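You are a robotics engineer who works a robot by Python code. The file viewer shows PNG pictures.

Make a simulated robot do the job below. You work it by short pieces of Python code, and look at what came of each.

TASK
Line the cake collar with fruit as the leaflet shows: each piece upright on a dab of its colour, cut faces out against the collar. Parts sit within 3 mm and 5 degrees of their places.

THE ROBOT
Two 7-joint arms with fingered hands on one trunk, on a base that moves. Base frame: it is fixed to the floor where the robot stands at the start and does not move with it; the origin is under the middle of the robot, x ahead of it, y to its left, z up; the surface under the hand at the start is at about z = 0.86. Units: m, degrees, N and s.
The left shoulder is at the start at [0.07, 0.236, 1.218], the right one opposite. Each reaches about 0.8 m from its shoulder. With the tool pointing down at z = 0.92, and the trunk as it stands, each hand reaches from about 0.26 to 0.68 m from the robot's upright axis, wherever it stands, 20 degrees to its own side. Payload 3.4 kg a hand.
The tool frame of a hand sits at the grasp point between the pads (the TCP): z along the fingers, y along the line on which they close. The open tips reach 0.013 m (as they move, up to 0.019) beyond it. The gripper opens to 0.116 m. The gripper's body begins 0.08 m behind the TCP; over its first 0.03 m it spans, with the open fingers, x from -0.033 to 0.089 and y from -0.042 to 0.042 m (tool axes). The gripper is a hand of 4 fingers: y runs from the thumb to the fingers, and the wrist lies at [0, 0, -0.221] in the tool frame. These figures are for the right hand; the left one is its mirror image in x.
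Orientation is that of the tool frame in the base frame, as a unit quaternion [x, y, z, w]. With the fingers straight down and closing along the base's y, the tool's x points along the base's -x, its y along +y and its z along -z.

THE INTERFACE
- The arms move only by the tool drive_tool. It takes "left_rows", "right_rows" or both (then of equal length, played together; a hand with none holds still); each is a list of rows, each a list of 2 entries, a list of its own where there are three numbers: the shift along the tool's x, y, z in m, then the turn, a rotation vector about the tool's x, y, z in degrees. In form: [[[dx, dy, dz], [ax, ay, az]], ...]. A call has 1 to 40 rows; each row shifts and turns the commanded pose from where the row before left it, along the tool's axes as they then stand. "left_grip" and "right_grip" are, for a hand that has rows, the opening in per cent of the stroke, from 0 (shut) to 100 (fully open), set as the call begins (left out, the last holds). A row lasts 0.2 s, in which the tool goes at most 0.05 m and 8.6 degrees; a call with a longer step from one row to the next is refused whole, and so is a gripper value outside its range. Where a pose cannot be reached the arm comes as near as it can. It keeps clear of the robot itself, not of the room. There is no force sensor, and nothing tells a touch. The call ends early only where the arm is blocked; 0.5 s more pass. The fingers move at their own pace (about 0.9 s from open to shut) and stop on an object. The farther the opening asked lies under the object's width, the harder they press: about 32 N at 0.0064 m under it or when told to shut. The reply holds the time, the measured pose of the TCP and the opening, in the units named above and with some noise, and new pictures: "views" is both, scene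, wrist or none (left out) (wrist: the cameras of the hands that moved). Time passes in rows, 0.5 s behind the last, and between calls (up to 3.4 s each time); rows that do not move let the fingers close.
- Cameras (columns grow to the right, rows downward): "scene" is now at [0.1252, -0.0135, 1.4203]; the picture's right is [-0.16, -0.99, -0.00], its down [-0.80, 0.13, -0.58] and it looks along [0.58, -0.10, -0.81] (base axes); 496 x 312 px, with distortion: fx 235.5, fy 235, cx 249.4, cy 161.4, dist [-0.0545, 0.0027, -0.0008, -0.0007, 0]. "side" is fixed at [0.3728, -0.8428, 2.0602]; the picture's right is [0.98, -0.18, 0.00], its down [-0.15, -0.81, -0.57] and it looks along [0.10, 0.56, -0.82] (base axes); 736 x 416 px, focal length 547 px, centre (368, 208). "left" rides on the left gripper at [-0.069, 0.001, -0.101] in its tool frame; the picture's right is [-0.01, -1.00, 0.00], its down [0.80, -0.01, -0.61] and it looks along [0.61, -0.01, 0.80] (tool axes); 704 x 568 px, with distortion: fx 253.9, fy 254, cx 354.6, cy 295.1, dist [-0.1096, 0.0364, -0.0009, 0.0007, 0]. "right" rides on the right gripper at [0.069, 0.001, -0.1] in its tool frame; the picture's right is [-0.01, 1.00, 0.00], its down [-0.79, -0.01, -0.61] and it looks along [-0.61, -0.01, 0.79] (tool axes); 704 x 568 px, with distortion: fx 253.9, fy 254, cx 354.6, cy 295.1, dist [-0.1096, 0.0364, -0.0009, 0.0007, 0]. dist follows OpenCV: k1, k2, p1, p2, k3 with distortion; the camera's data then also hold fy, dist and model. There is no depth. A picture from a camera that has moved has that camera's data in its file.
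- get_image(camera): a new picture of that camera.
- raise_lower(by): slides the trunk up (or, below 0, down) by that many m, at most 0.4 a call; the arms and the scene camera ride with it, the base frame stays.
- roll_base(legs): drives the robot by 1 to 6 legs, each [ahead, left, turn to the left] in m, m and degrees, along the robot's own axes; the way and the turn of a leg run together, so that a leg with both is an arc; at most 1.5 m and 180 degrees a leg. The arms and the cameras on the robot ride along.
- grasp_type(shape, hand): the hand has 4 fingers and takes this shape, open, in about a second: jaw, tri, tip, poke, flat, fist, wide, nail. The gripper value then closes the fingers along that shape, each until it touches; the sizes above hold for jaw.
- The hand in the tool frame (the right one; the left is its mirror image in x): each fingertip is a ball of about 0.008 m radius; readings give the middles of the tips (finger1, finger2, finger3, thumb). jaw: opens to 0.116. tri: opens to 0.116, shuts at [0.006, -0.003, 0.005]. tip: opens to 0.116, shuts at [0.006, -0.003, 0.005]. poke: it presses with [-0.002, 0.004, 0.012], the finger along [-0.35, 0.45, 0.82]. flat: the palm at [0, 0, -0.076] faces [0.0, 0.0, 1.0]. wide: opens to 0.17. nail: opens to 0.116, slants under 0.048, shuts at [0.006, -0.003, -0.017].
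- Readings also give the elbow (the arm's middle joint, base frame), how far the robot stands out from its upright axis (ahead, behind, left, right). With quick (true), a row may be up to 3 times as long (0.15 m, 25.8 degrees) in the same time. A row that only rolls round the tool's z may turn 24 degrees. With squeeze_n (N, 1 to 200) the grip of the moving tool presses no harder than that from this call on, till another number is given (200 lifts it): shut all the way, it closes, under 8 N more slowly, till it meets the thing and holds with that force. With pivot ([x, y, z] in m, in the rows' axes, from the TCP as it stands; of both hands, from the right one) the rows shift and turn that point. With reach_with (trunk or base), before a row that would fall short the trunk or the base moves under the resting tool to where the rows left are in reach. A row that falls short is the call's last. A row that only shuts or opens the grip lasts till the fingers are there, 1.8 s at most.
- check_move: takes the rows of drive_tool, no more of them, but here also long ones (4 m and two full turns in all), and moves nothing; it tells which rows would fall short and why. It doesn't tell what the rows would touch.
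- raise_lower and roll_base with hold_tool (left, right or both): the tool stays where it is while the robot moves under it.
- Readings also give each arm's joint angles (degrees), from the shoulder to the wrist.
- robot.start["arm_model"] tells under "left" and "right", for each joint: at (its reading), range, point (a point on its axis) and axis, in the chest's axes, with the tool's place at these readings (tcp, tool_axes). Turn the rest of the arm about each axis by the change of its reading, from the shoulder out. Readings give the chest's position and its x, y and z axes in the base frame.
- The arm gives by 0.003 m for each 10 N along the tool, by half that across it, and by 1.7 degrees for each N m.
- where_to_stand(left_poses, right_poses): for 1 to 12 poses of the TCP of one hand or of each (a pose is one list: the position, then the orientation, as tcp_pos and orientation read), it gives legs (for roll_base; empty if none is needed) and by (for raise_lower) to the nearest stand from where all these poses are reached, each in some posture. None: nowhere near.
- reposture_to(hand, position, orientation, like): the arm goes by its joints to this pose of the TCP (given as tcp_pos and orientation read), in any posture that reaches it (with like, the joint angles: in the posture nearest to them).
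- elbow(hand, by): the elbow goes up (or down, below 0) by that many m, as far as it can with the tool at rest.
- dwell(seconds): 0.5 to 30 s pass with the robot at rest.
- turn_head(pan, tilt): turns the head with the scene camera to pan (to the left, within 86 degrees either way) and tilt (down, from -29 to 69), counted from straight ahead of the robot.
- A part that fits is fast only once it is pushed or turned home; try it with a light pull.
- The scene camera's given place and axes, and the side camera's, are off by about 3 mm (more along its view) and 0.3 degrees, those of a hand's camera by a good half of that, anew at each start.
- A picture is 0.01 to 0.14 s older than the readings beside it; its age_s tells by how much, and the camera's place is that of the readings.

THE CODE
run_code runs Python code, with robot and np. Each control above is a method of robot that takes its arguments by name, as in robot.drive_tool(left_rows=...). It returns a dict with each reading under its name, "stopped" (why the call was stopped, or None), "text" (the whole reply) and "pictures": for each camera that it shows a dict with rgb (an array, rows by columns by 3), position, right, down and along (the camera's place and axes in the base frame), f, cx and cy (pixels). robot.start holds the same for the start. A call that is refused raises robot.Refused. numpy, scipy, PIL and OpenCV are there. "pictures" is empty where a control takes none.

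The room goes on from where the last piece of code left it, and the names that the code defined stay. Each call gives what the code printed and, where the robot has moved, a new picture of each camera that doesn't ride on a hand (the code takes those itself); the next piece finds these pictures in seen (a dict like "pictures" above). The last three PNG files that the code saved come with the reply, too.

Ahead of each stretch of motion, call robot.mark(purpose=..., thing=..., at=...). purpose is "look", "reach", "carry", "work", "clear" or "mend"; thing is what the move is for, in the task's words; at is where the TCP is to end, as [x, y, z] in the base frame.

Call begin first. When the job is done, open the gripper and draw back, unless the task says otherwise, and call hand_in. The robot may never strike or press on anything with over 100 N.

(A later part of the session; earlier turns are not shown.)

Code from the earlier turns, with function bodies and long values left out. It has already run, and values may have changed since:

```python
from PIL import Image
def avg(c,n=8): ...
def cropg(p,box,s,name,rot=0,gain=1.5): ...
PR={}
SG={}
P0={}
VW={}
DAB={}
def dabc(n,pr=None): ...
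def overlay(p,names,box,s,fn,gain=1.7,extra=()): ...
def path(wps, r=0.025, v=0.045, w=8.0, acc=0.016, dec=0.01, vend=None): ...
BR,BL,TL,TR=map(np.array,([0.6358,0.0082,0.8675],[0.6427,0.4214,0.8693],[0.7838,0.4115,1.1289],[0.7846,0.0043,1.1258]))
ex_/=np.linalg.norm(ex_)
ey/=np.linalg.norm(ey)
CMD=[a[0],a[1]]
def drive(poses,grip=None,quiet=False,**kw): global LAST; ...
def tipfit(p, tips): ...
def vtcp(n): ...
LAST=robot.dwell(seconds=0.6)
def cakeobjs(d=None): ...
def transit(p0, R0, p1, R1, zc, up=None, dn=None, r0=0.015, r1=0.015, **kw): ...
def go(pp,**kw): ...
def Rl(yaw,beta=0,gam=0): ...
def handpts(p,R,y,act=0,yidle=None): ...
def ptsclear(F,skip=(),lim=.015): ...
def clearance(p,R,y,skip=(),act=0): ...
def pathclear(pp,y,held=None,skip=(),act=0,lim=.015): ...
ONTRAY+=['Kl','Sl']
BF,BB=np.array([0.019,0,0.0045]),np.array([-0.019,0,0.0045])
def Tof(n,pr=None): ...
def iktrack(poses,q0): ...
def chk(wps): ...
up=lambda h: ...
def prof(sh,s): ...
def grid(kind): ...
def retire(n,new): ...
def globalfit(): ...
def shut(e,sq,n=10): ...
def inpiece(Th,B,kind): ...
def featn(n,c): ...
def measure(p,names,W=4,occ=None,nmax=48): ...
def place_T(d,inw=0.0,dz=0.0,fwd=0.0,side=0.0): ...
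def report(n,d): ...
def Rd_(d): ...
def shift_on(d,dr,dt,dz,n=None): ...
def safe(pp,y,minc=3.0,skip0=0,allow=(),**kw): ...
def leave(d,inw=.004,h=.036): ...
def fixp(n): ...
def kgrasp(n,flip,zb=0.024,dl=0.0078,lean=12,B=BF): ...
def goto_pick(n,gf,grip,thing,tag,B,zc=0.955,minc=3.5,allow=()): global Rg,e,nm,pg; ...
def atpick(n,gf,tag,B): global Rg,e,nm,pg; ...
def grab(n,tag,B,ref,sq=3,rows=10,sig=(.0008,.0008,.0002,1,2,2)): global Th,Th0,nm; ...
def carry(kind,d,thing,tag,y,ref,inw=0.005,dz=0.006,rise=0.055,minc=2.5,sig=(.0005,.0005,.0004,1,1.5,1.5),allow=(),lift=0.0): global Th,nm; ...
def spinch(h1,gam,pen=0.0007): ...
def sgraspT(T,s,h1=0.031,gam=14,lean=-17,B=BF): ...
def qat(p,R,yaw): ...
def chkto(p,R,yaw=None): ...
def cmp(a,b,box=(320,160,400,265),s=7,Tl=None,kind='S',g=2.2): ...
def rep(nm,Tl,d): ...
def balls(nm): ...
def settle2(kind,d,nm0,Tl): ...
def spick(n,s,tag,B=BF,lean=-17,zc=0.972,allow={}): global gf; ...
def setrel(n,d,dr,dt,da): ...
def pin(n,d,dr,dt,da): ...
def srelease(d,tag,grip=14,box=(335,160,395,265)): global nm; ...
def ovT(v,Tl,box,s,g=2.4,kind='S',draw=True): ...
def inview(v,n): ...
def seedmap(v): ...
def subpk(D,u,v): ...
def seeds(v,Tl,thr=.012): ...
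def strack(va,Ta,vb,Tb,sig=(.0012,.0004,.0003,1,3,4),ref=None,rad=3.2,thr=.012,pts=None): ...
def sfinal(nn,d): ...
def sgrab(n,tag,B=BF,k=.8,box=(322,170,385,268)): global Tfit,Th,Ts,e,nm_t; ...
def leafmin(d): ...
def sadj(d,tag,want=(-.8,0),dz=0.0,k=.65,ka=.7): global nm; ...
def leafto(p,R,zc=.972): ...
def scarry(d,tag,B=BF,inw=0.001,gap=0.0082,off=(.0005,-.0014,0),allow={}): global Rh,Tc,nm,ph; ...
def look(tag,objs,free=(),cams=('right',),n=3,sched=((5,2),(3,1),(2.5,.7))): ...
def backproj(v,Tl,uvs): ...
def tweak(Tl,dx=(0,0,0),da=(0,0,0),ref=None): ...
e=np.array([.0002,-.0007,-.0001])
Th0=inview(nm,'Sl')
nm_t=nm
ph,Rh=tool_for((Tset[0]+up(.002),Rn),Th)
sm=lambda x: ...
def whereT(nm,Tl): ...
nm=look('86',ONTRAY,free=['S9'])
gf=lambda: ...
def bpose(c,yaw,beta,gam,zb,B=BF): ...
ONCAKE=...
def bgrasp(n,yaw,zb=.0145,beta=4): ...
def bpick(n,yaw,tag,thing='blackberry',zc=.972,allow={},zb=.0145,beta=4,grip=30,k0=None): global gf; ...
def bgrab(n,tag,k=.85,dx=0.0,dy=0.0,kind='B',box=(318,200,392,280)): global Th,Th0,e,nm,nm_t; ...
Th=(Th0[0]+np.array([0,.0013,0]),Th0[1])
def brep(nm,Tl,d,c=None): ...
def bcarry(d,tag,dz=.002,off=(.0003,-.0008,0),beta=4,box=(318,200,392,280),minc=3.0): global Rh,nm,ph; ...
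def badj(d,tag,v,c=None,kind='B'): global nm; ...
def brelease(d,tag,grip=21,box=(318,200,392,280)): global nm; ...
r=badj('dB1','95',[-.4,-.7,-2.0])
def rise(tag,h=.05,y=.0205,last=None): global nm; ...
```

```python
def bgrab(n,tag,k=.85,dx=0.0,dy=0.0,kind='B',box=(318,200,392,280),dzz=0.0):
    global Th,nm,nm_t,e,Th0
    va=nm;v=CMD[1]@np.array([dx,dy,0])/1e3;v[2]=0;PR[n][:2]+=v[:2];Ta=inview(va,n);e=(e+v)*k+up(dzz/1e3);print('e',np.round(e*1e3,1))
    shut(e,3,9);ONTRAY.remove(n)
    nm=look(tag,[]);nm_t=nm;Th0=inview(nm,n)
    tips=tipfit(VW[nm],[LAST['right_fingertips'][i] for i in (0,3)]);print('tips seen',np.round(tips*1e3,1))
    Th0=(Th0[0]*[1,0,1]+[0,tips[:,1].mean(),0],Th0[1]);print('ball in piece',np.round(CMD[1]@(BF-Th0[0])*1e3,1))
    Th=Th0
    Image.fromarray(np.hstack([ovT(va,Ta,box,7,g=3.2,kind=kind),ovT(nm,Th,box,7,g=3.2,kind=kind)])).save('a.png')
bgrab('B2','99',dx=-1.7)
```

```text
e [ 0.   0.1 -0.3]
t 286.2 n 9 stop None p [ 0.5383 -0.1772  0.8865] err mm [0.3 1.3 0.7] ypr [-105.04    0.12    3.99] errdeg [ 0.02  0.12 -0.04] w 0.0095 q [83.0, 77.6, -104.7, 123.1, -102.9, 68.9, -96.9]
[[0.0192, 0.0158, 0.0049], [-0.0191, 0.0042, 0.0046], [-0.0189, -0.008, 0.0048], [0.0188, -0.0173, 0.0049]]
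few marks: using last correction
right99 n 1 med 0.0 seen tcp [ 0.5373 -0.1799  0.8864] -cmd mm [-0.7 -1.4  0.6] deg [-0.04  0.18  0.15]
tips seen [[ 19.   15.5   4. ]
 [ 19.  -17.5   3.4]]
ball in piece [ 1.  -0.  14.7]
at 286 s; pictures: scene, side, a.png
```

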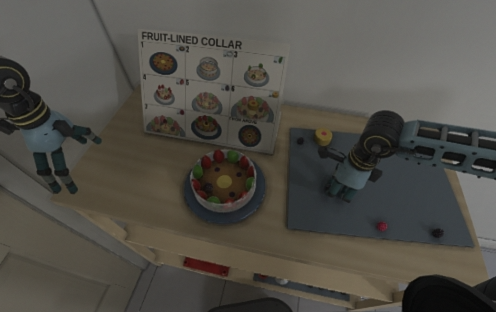

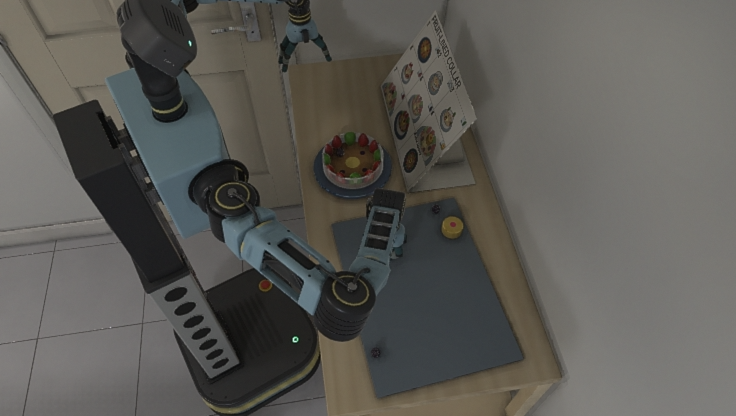

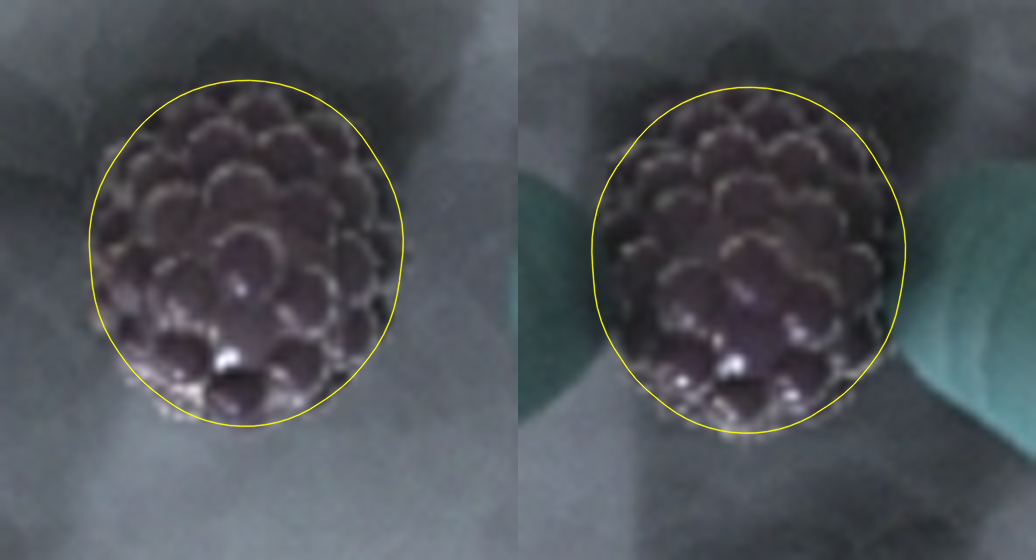

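```python
r=bcarry('dB0','100',dz=.002,off=(.0005,-.001,0),minc=2.3)
```

```text
leaf 84.4
rows 16 clear {'*tray': 1.6, '*sponge': 2.0, 'Kp0': 2.7, 'tray': 5.7, 'Kp3': 6.0, 'sponge': 6.1, 'Bp1': 6.6, 'Sp2': 7.0, 'Sp1': 7.4, '*table': 9.0, '*Sp1': 11.0, '*Sp2': 11.1, 'table': 13.1, '*plate': 13.5}
t 290.8 n 16 stop None p [0.5225 0.1335 0.9082] err mm [-2.2  1.9  1.8] ypr [-138.78   -0.      3.91] errdeg [-0.06  0.06  0.05] w 0.0094 q [87.3, 13.8, -102.0, 85.8, -95.0, 74.6, -37.4]
[[0.0187, 0.0148, 0.0046], [-0.0191, 0.0042, 0.0046], [-0.0189, -0.008, 0.0048], [0.0188, -0.0173, 0.0049]]
right100 n 222 med 0.44 seen tcp [0.5241 0.1325 0.9089] -cmd mm [-0.6  1.   2.5] deg [ 0.34 -0.01  0.38]
foot radial/tangent/up [-0.   0.2  4.6] tilt 0.3
open clear {'Kp0': 3.5, 'Kp3': 5.6, 'Bp1': 5.7, 'Sp2': 7.1, 'Sp1': 7.5, 'sponge': 8.4}
at 291 s; pictures: scene, side, a.png, b.png
```

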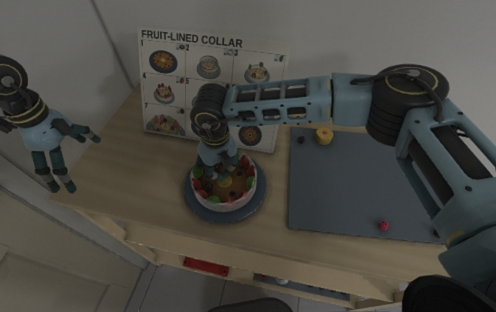

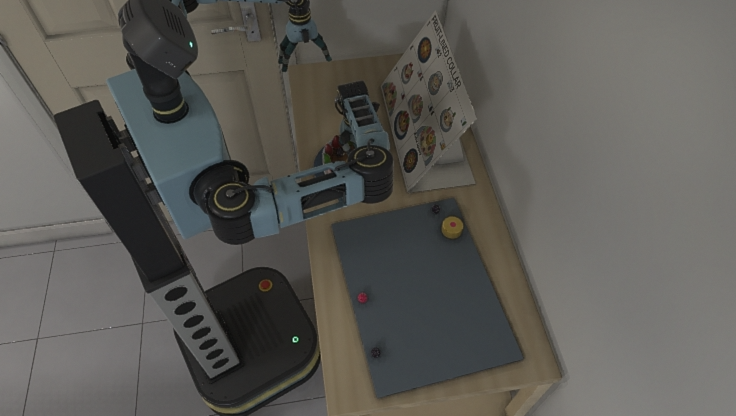

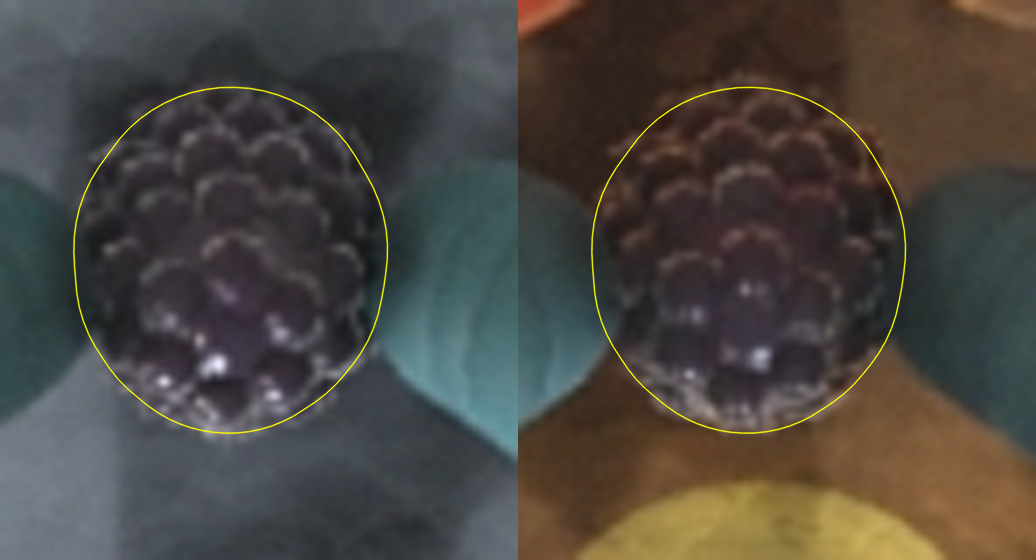

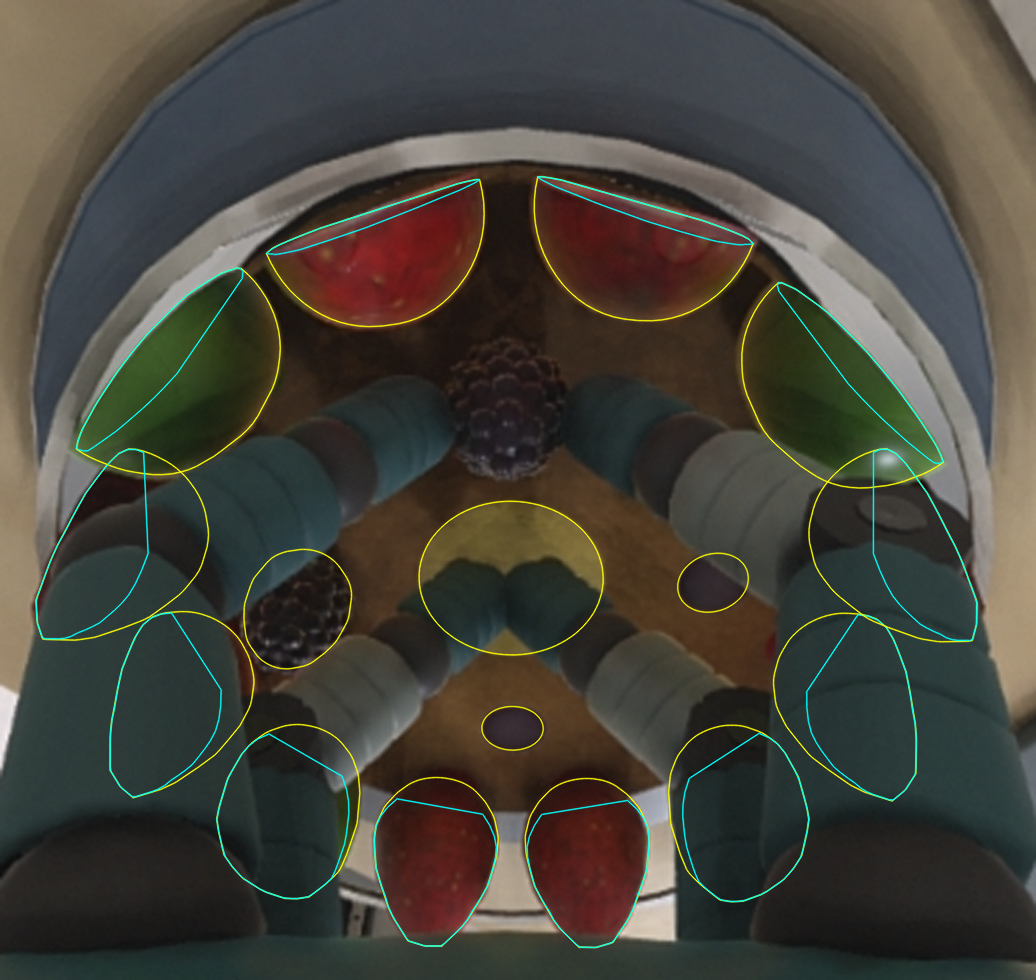

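```python
r=badj('dB0','101',[0,0,-2.0])
if np.hypot(r[0],r[1])<.0013 and r[2]<.004: brelease('dB0','102')
```

```text
t 291.6 n 2 stop None p [0.5233 0.132  0.9057] err mm [-1.4  0.4  1.3] ypr [-138.74    0.1     3.96] errdeg [0.05 0.1  0.1 ] w 0.0094 q [87.1, 13.9, -102.2, 85.9, -95.2, 74.4, -37.3]
right101 n 220 med 0.51 seen tcp [0.5241 0.1318 0.9067] -cmd mm [-0.5  0.2  2.3] deg [ 0.27 -0.06  0.34]
foot radial/tangent/up [-0.5 -0.4  2.3] tilt 0.3
open clear {'Kp0': 2.1, 'Bp1': 4.8, 'Kp3': 4.9, 'sponge': 6.2, 'Sp2': 7.1, 'Sp1': 7.6}
t 292.7 n 1 stop None p [0.5231 0.1324 0.9055] err mm [-1.6  0.8  1.1] ypr [-138.74    0.14    3.85] errdeg [0.01 0.21 0.1 ] w 0.023 q [87.1, 13.8, -102.2, 85.8, -95.2, 74.4, -37.3]
[[0.019, 0.0212, 0.0053], [-0.0193, 0.0193, 0.0047], [-0.0187, -0.0203, 0.005], [0.0186, -0.021, 0.0047]]
right102 n 236 med 0.47 seen tcp [0.524  0.1322 0.9065] -cmd mm [-0.7  0.7  2.1] deg [ 0.2  -0.11  0.31]
Bp0 [-0.2  0.1 -0.2]
at 293 s; pictures: scene, side, a.png
```

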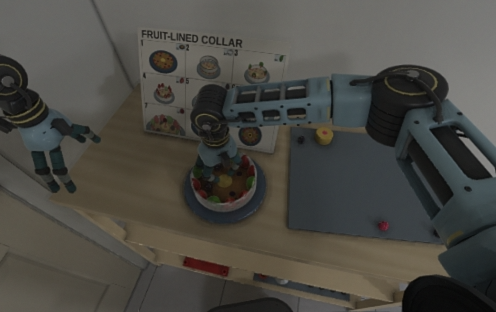

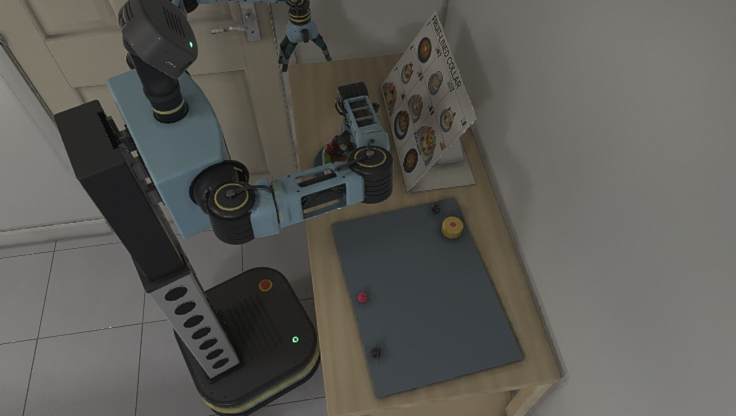

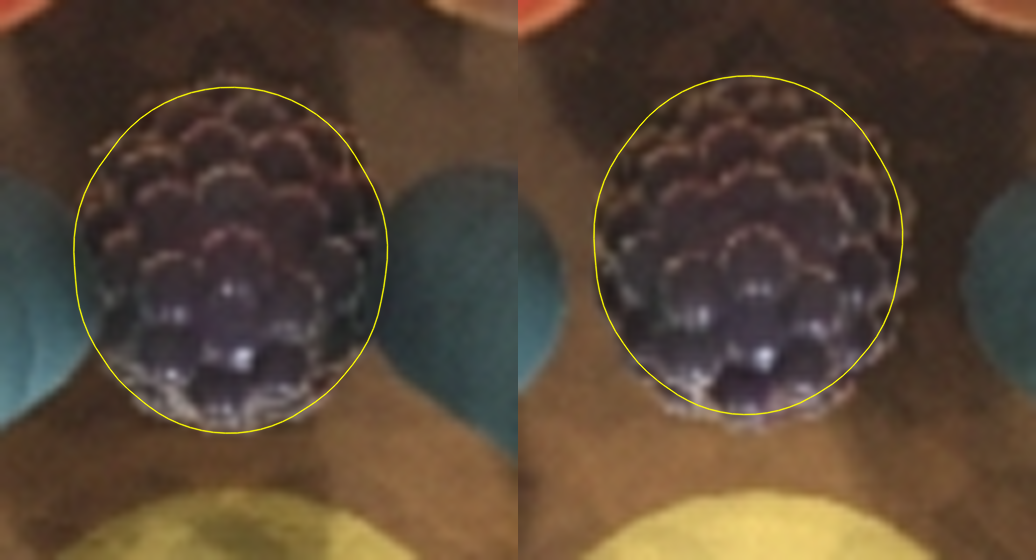

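```python
rise('103');print(np.round(Rd_('dB0').T@(Tof('Bp0')[0]-dabc('dB0'))*1e3,1))
print([(y,leafto(*bgrasp('B3',y),zc=.957),clearance(*bgrasp('B3',y),.0255,act=1)) for y in (150,175,200)])
```

```text
rows 4 clear {'Kp0': 1.2, 'Kp3': 4.6, 'Bp1': 4.7, 'sponge': 5.6, 'Sp2': 6.6, 'Sp1': 7.3}
Traceback (most recent call last):
  File "code152", line 1, in <module>
    rise('103');print(np.round(Rd_('dB0').T@(Tof('Bp0')[0]-dabc('dB0'))*1e3,1))
    ~~~~^^^^^^^
  File "code148", line 3, in rise
    pp=path([tuple(CMD),(CMD[0]+up(h),CMD[1])],acc=.012,dec=.03);safe(pp,y,1.5,skip=(ONCAKE[-1],))
                                                                 ~~~~^^^^^^^^^^^^^^^^^^^^^^^^^^^^^
  File "code70", line 12, in safe
    assert not bad,bad
           ^^^^^^^
AssertionError: {'Kp0': 1.2}
at 293 s; pictures: none, as the robot has not moved
```

```python
def rise(tag,h=.05,y=.0205,last=None):
    global nm
    pp=path([tuple(CMD),(CMD[0]+up(h),CMD[1])],acc=.012,dec=.03);safe(pp,y,0.8,skip=(ONCAKE[-1],))
    go(pp);nm=look(tag,cakeobjs(),free=[ONCAKE[-1]]);overlay(VW[nm],cakeobjs(),(200,130,510,440),3.2,'b.png',gain=2.0)
rise('103');print(np.round(Rd_('dB0').T@(Tof('Bp0')[0]-dabc('dB0'))*1e3,1))
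print([(y,leafto(*bgrasp('B3',y),zc=.957),clearance(*bgrasp('B3',y),.0255,act=1)) for y in (150,175,200)])
```

```text
rows 4 clear {'Kp0': 1.2, 'Kp3': 4.6, 'Bp1': 4.7, 'sponge': 5.6, 'Sp2': 6.6, 'Sp1': 7.3}
t 294.0 n 4 stop None p [0.5235 0.1327 0.9561] err mm [-1.2  1.1  1.7] ypr [-138.74    0.1     3.96] errdeg [0.05 0.1  0.1 ] w 0.0225 q [91.6, 14.9, -98.6, 87.9, -91.5, 79.2, -37.3]
right103 n 371 med 0.51 seen tcp [0.5239 0.1329 0.9564] -cmd mm [-0.7  1.3  2. ] deg [ 0.12 -0.05  0.39]
[ 0.9 -0.  -0.2]
[(150, 2.4, {'leaf': 1.8, 'tray': 3.8, 'B3': 7.6, 'table': 11.3}), (175, 11.7, {'tray': 3.8, 'B3': 7.6, 'table': 11.3, 'Y': 11.5, 'leaf': 13.4}), (200, 21.3, {'tray': 3.8, 'Y': 4.7, 'B3': 7.6, 'table': 11.3})]
at 294 s; pictures: scene, side, b.png
```

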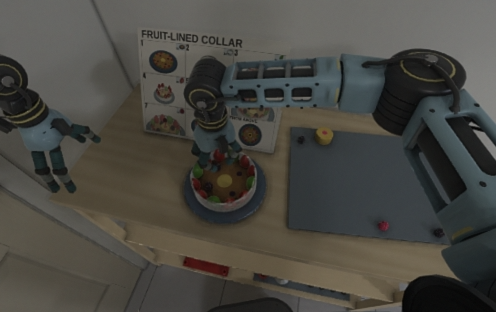

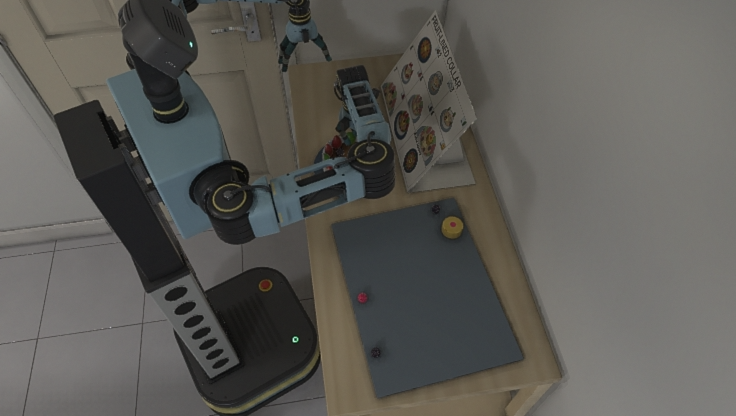

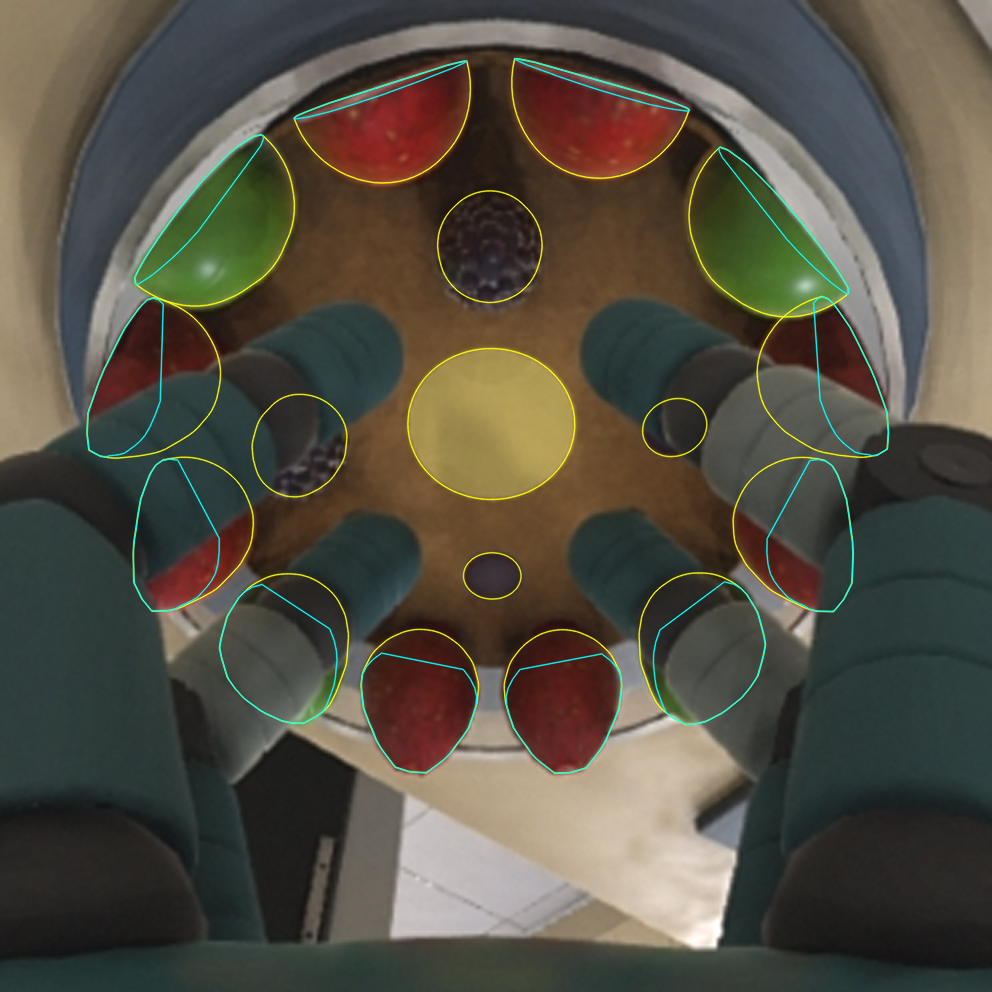

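```python
def pinB(n,d,dr,dt):
    t=dabc(d)+Rd_(d)@[dr/1e3,dt/1e3,0];PR[n][:2]=t[:2];P0[n][:2]=t[:2];SG[n][:2]=.0005
pinB('Bp0','dB0',-.9,-.2);pinB('Bp1','dB1',-.3,-.4)
print(BR,ex_,ey)
for y in (180,188,195,205,215,230):
    p,R=bgrasp('B3',y);print(y,ptsclear(handpts(p,R,.0245,1),lim=.04),leafto(p,R,zc=.957))
cropg(seen['side'] if 'f32' in seen['side'] else avg('side',3),(380,150,500,260),8,'a.png',gain=1.8)
```

```text
[0.6358 0.0082 0.8675] [-0.0074 -1.     -0.006 ] [ 0.4885 -0.0088  0.8725]
180 {'tray': 3.8, 'B3': 6.6, 'Y': 9.8, 'table': 11.3, 'leaf': 15.7} 14.3
188 {'tray': 3.8, 'B3': 6.6, 'Y': 7.2, 'table': 11.3, 'leaf': 16.7} 17.7
195 {'tray': 3.8, 'Y': 5.8, 'B3': 6.6, 'table': 11.3, 'leaf': 18.3} 19.6
205 {'tray': 3.8, 'Y': 5.1, 'B3': 6.6, 'table': 11.3, 'leaf': 21.9} 21.0
215 {'tray': 3.8, 'Y': 6.1, 'B3': 6.6, 'table': 11.3, 'leaf': 27.2} 21.0
230 {'Y': -2.9, 'tray': 3.8, 'B3': 6.6, 'table': 11.3, 'leaf': 24.5} 21.6
at 294 s; pictures: a.png
```

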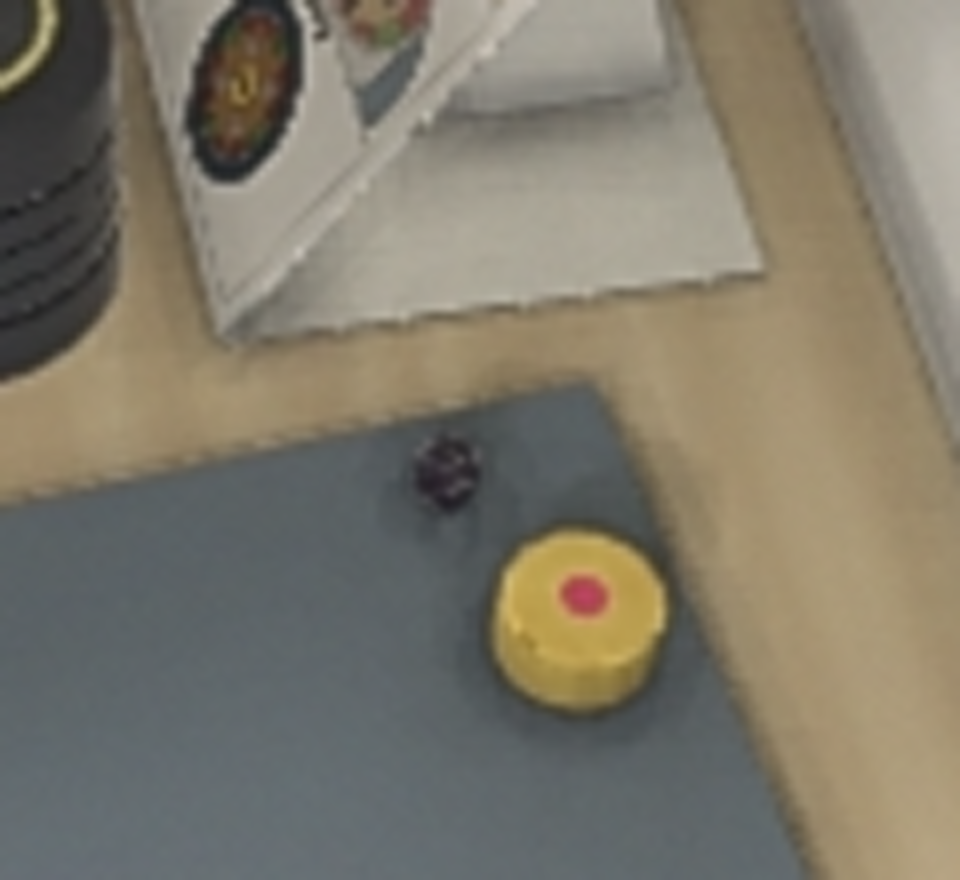

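```python
gf=lambda: bgrasp('B3',195);pg,Rg=gf();p0,R0=CMD
w=[(p0,R0),(np.array([.60,-.045,.957]),Rl(205,4)),(np.array([pg[0],pg[1],.945]),Rg),(pg,Rg)]
pp=path(w,r=[0,.04,.015,0],acc=.016,dec=.006);print(pathclear(pp,.0245,lim=.1).get('leaf'));safe(pp,.0245,3.0)
robot.mark(purpose='reach',thing='blackberry',at=[float(x) for x in pg])
go(pp,grip=28);atpick('B3',gf,'104',BF);print(LAST['right_fingertips'])
```

```text
18.2
rows 13 clear {'tray': 3.8, 'Y': 5.8, 'B3': 6.6, 'table': 11.3}
t 296.9 n 13 stop None p [ 0.6766 -0.076   0.8866] err mm [0.1 0.8 0.5] ypr [-164.71    0.16    3.95] errdeg [0.14 0.09 0.29] w 0.03 q [85.8, 44.2, -103.5, 83.4, -94.1, 70.3, -44.0]
right104 n 61 med 0.7 seen tcp [ 0.6761 -0.077   0.8872] -cmd mm [-0.3 -0.2  1.1] deg [0.19 0.23 0.25]
B3 refit by [ 0.2  0.  -0. ] ball in piece [-0.6 -0.2 15.5] e [ 0.6  0.2 -1. ] rot [ 0.3 -0.2 -0.2]
[[0.0191, 0.0257, 0.0051], [-0.0187, 0.0242, 0.0045], [-0.0187, -0.024, 0.0049], [0.0183, -0.0236, 0.0049]]
at 297 s; pictures: scene, side, a.png
```

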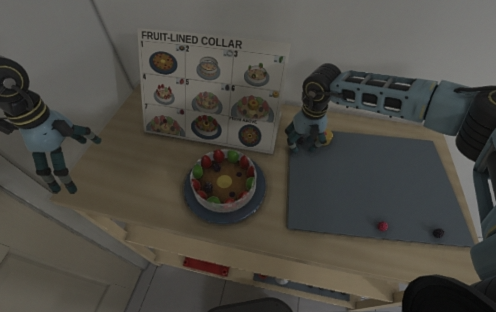

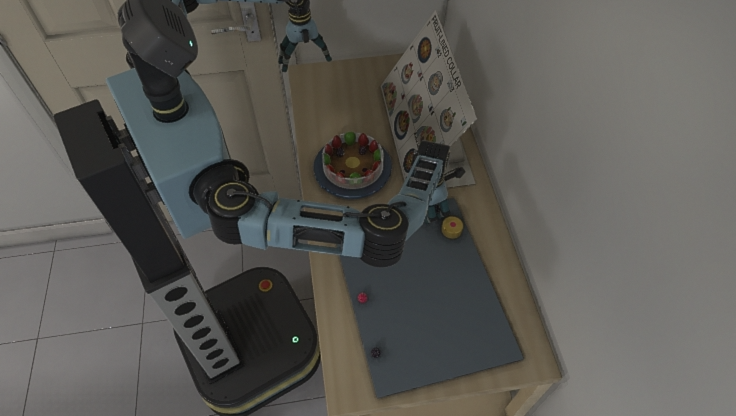

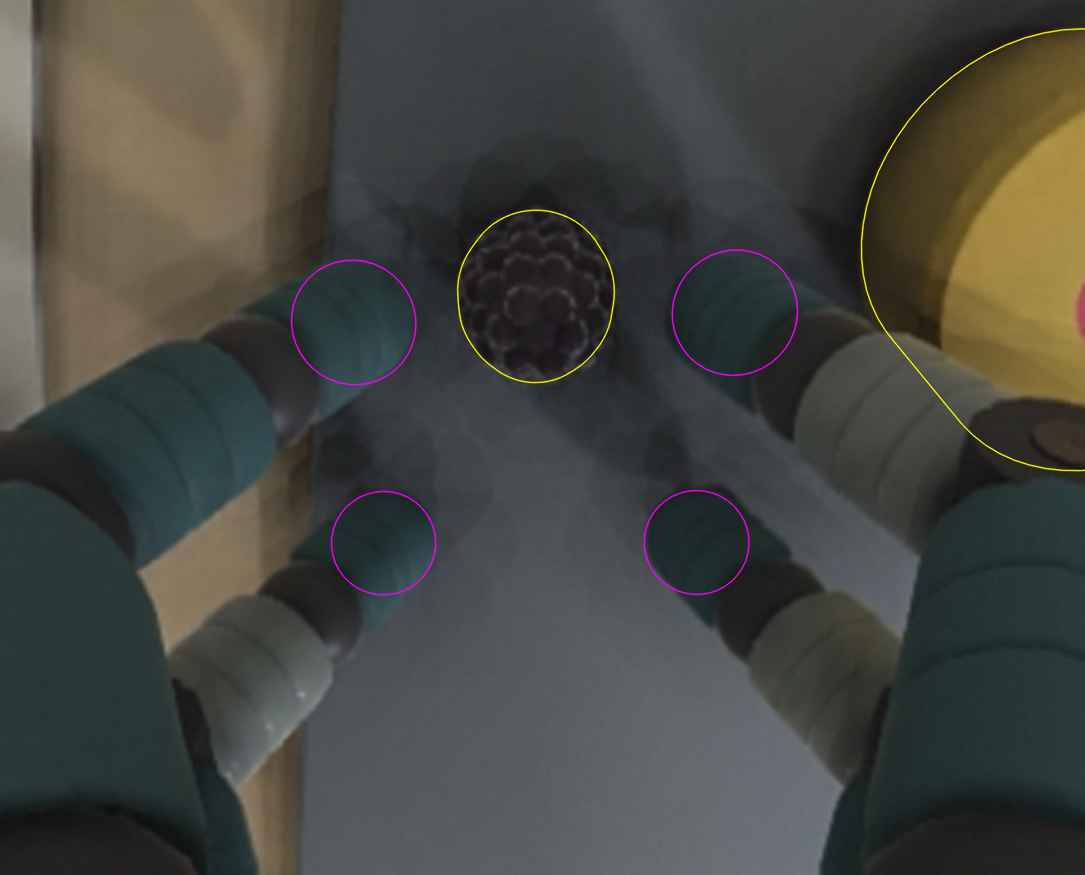

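```python
bgrab('B3','105',dx=-.1,k=.7)
```

```text
e [ 0.4  0.1 -0.7]
t 299.3 n 9 stop None p [ 0.6765 -0.075   0.8854] err mm [-0.3  1.7 -0. ] ypr [-164.71    0.16    3.95] errdeg [0.14 0.09 0.29] w 0.0111 q [85.6, 44.1, -103.5, 83.3, -94.2, 70.1, -44.0]
[[0.0191, 0.0163, 0.0052], [-0.0199, 0.0048, 0.0044], [-0.0188, -0.0065, 0.0047], [0.0184, -0.0166, 0.0039]]
few marks: using last correction
right105 n 1 med 0.0 seen tcp [ 0.6763 -0.077   0.8874] -cmd mm [-0.6 -0.3  1.9] deg [0.23 0.06 0.17]
tips seen [[ 19.   16.2   6.8]
 [ 19.  -16.3   3.3]]
ball in piece [-0.3 -0.1 15.8]
at 299 s; pictures: scene, side, a.png
```

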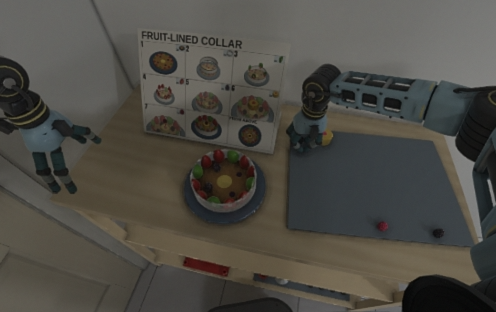

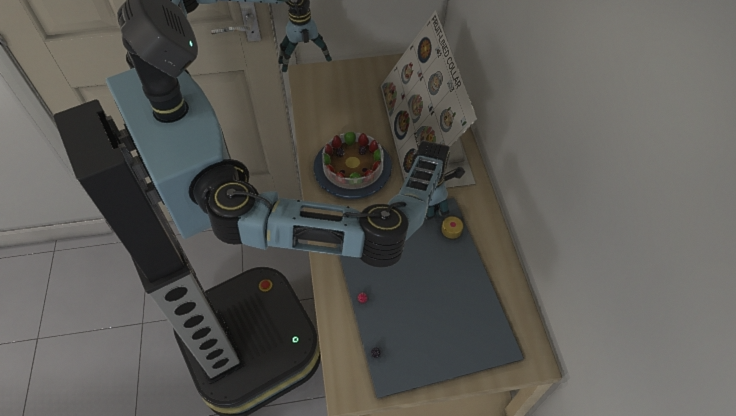

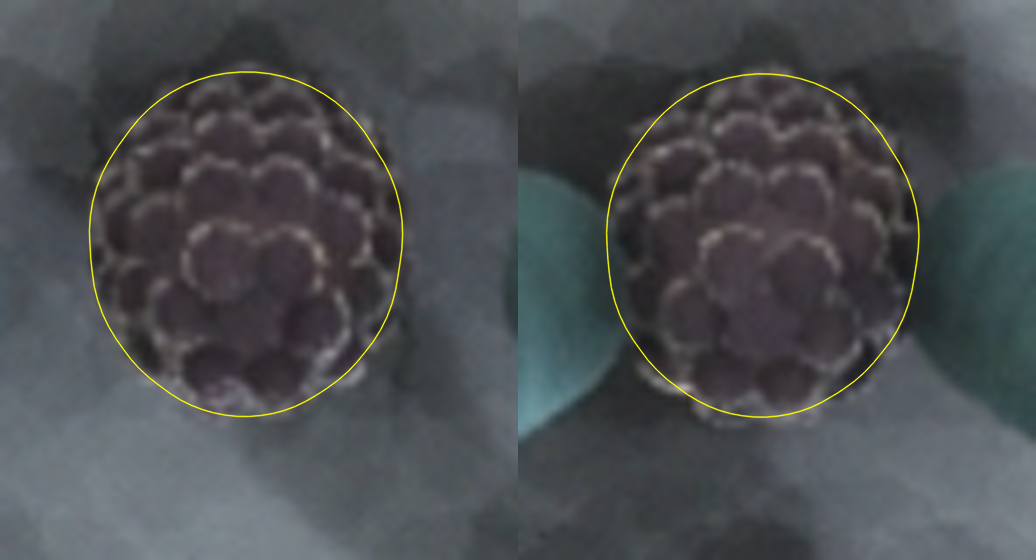

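```python
def bcarry(d,tag,dz=.001,off=(.0003,-.0008,0),beta=4,box=(318,200,392,280),minc=2.2,via=None):
    global nm,ph,Rh
    a=np.degrees(np.radians(DAB[d][1])+PR['cake'][3]);Rh=Rl(a+180,beta);ph=dabc(d)+up(dz)-Rh@Th[0]+off;zc=ph[2]-dz+.056
    if via is None: pp=transit(*CMD,ph,Rh,zc,r0=.02,r1=.008,acc=.012,dec=.005)
    else: pp=path([tuple(CMD),(CMD[0]+up(.04),CMD[1]),(np.r_[via[0],zc],via[1]),(np.r_[ph[:2],zc],Rh),(ph,Rh)],r=[0,.02,.04,.008,0],acc=.012,dec=.005)
    lm=pathclear(pp,.017,lim=.1).get('leaf',99);print('leaf',lm);assert lm>17
    safe(pp,.0175,minc,held=('B',Th),act=1,allow={'*tray':-2.5,'*sponge':0.5,'tray':1}.items())
    robot.mark(purpose='carry',thing='blackberry',at=[float(x) for x in ph])
    go(pp);print(LAST['right_fingertips'])
    nm=look(tag,cakeobjs(d));r=brep(nm,Th,d);pv,Rv=vtcp(nm);print('open clear',clearance(pv,Rv,.0205))
    Image.fromarray(np.hstack([ovT(nm_t,Th,box,7,g=3.2,kind='B'),ovT(nm,Th,box,7,g=3.2,kind='B')])).save('a.png')
    overlay(VW[nm],cakeobjs(d),(170,90,540,440),2.8,'b.png',gain=2.0);return r
r=bcarry('dB3','106',via=([.60,-.04],Rl(178,4)),off=(.0005,-.0009,0))
```

```text
leaf 19.4
rows 17 clear {'*tray': 0.0, '*sponge': 1.0, 'Kp0': 3.5, 'Kp9': 3.8, 'Bp0': 4.8, 'tray': 5.2, 'sponge': 6.1, 'Sp11': 6.6, 'Sp10': 7.3, '*table': 7.5, '*Sp11': 9.7, 'Y': 9.9, '*Sp10': 10.6, '*plate': 12.5, 'table': 12.6}
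t 303.1 n 17 stop None p [0.5231 0.0985 0.9095] err mm [1.9 0.8 3.1] ypr [131.27  -0.31   4.04] errdeg [-0.24  0.2   0.11] w 0.0112 q [87.1, 16.3, -102.1, 88.6, -95.0, 80.3, 52.7]
[[0.0191, 0.0163, 0.0052], [-0.0199, 0.0048, 0.0044], [-0.0188, -0.0065, 0.0047], [0.0184, -0.0166, 0.0039]]
right106 n 209 med 0.42 seen tcp [0.5221 0.0979 0.9096] -cmd mm [0.9 0.2 3.2] deg [-0.23  0.1   0.25]
foot radial/tangent/up [1.5 0.6 4.3] tilt 0.5
open clear {'Kp0': 3.2, 'Bp0': 4.2, 'Kp9': 4.9, 'Sp11': 6.9, 'Sp10': 7.3, 'sponge': 9.2}
at 303 s; pictures: scene, side, a.png, b.png
```

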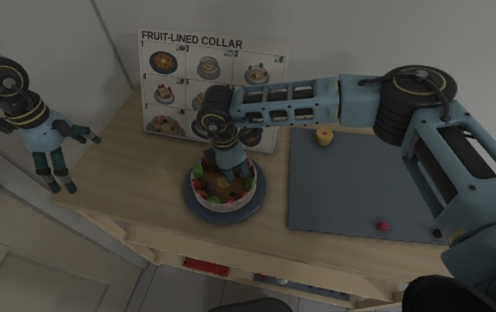

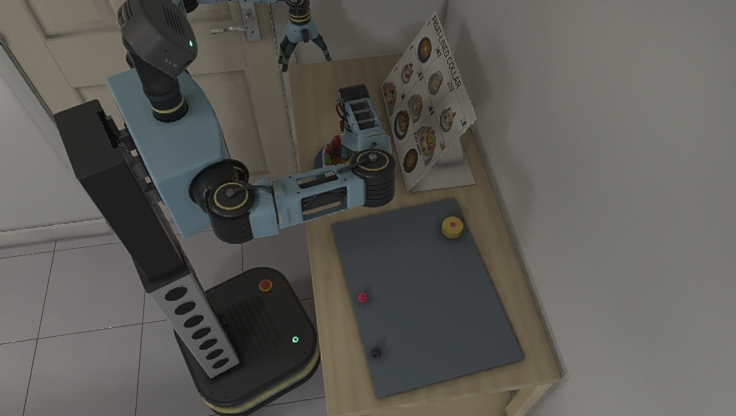

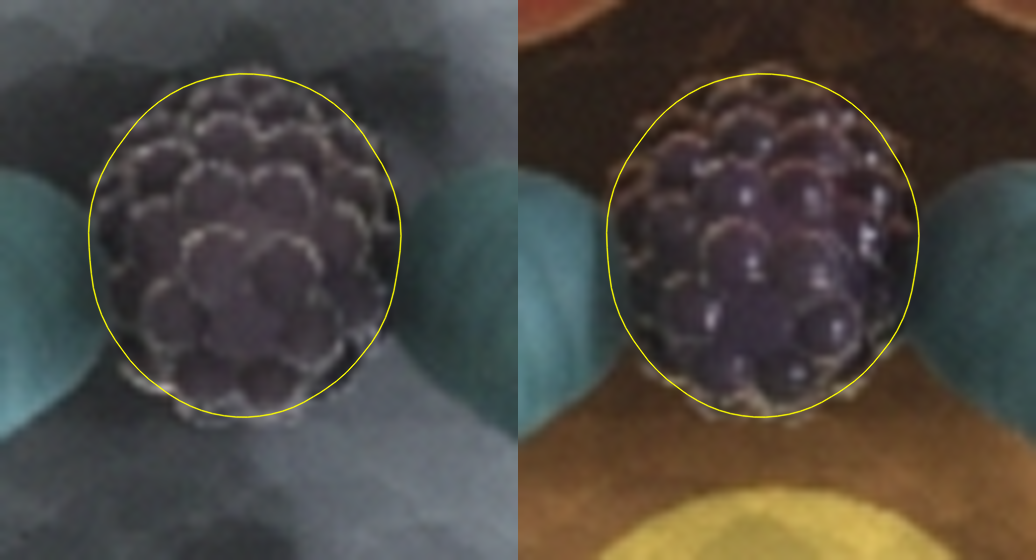

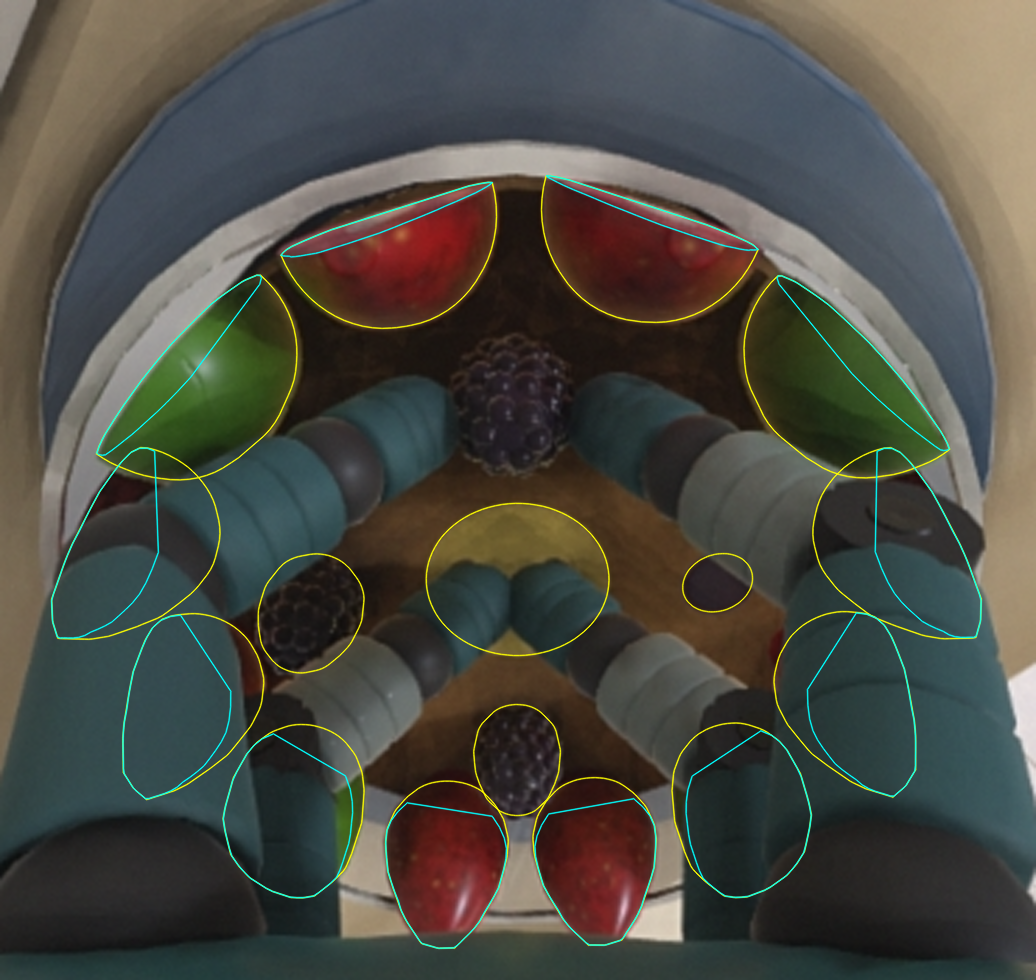

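```python
r=badj('dB3','107',[-.8,-.4,-1.5])
if np.hypot(r[0],r[1])<.0013 and r[2]<.004: brelease('dB3','108')
```

```text
t 303.8 n 2 stop None p [0.5231 0.0988 0.9061] err mm [2.7 0.8 1.2] ypr [131.27  -0.31   4.04] errdeg [-0.24  0.2   0.11] w 0.0112 q [87.0, 16.2, -102.2, 88.7, -95.2, 80.1, 52.9]
right107 n 200 med 0.36 seen tcp [0.5208 0.0981 0.9076] -cmd mm [0.4 0.1 2.7] deg [-0.17 -0.01  0.25]
foot radial/tangent/up [ 0.4 -0.2  2.3] tilt 0.4
open clear {'Kp0': 3.2, 'Kp9': 3.6, 'Bp0': 3.6, 'sponge': 7.2, 'Sp11': 7.5, 'Sp10': 8.0}
t 304.7 n 1 stop None p [0.5212 0.101  0.9066] err mm [0.8 3.  1.7] ypr [131.27  -0.31   4.04] errdeg [-0.24  0.2   0.11] w 0.0245 q [86.9, 16.1, -102.2, 88.7, -95.2, 80.0, 52.9]
[[0.0186, 0.0223, 0.0048], [-0.0187, 0.0179, 0.0053], [-0.0188, -0.0186, 0.0035], [0.0194, -0.0213, 0.0048]]
right108 n 232 med 0.62 seen tcp [0.5209 0.0986 0.9071] -cmd mm [0.5 0.6 2.2] deg [-0.23  0.04  0.39]
Bp3 [ 0.2 -0.6 -0.2]
at 305 s; pictures: scene, side, a.png
```

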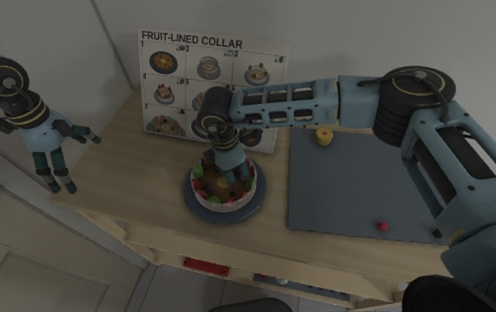

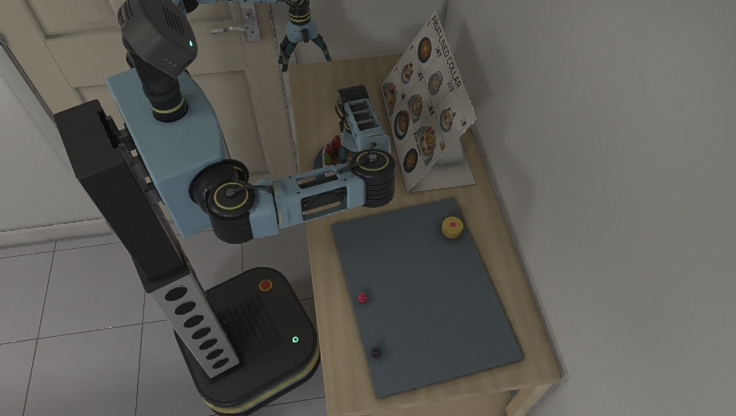

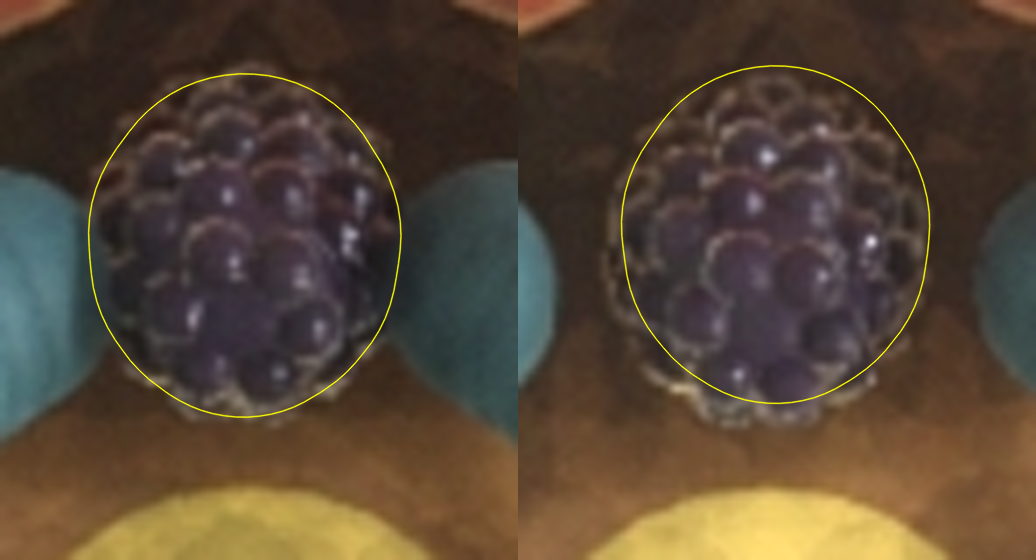

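```python
pinB('Bp3','dB3',-.9,-.1)
rise('109');print(np.round(Rd_('dB3').T@(Tof('Bp3')[0]-dabc('dB3'))*1e3,1))
bpick('B4',86,'110',zc=.957)
```

```text
rows 4 clear {'Kp9': 2.6, 'Kp0': 2.9, 'Bp0': 3.4, 'sponge': 6.1, 'Sp11': 7.3, 'Sp10': 7.9}
t 306.1 n 4 stop None p [0.5202 0.0996 0.9545] err mm [-0.2  1.6 -0.4] ypr [131.43  -0.21   3.99] errdeg [-0.13  0.16  0.26] w 0.0242 q [91.3, 17.3, -98.7, 91.1, -91.3, 84.9, 53.2]
right109 n 344 med 0.44 seen tcp [0.5193 0.0988 0.9562] -cmd mm [-1.1  0.8  1.3] deg [-0.2   0.1   0.19]
[-0.6 -0.3 -0.2]
leaf None
rows 18 clear {'tray': 3.8, 'B4': 7.5, 'table': 11.3}
t 310.8 n 18 stop None p [ 0.4688 -0.404   0.8878] err mm [0.2 1.2 1.7] ypr [86.09 -0.35  3.91] errdeg [0.12 0.35 0.09] w 0.035 q [94.3, 121.4, -115.5, 128.1, -108.9, 76.8, 34.7]
right110 n 80 med 0.52 seen tcp [ 0.4693 -0.4042  0.8879] -cmd mm [0.7 1.  1.8] deg [0.03 0.15 0.09]
B4 refit by [-0.2 -0.1  0. ] ball in piece [ 0.9  1.1 16.3] e [-0.9 -1.1 -1.8] rot [-0.1 -0.  -0.1]
[[0.0195, 0.0252, 0.0049], [-0.0186, 0.0256, 0.004], [-0.0197, -0.0261, 0.0043], [0.0201, -0.0246, 0.0047]]
at 311 s; pictures: scene, side, b.png, a.png
```

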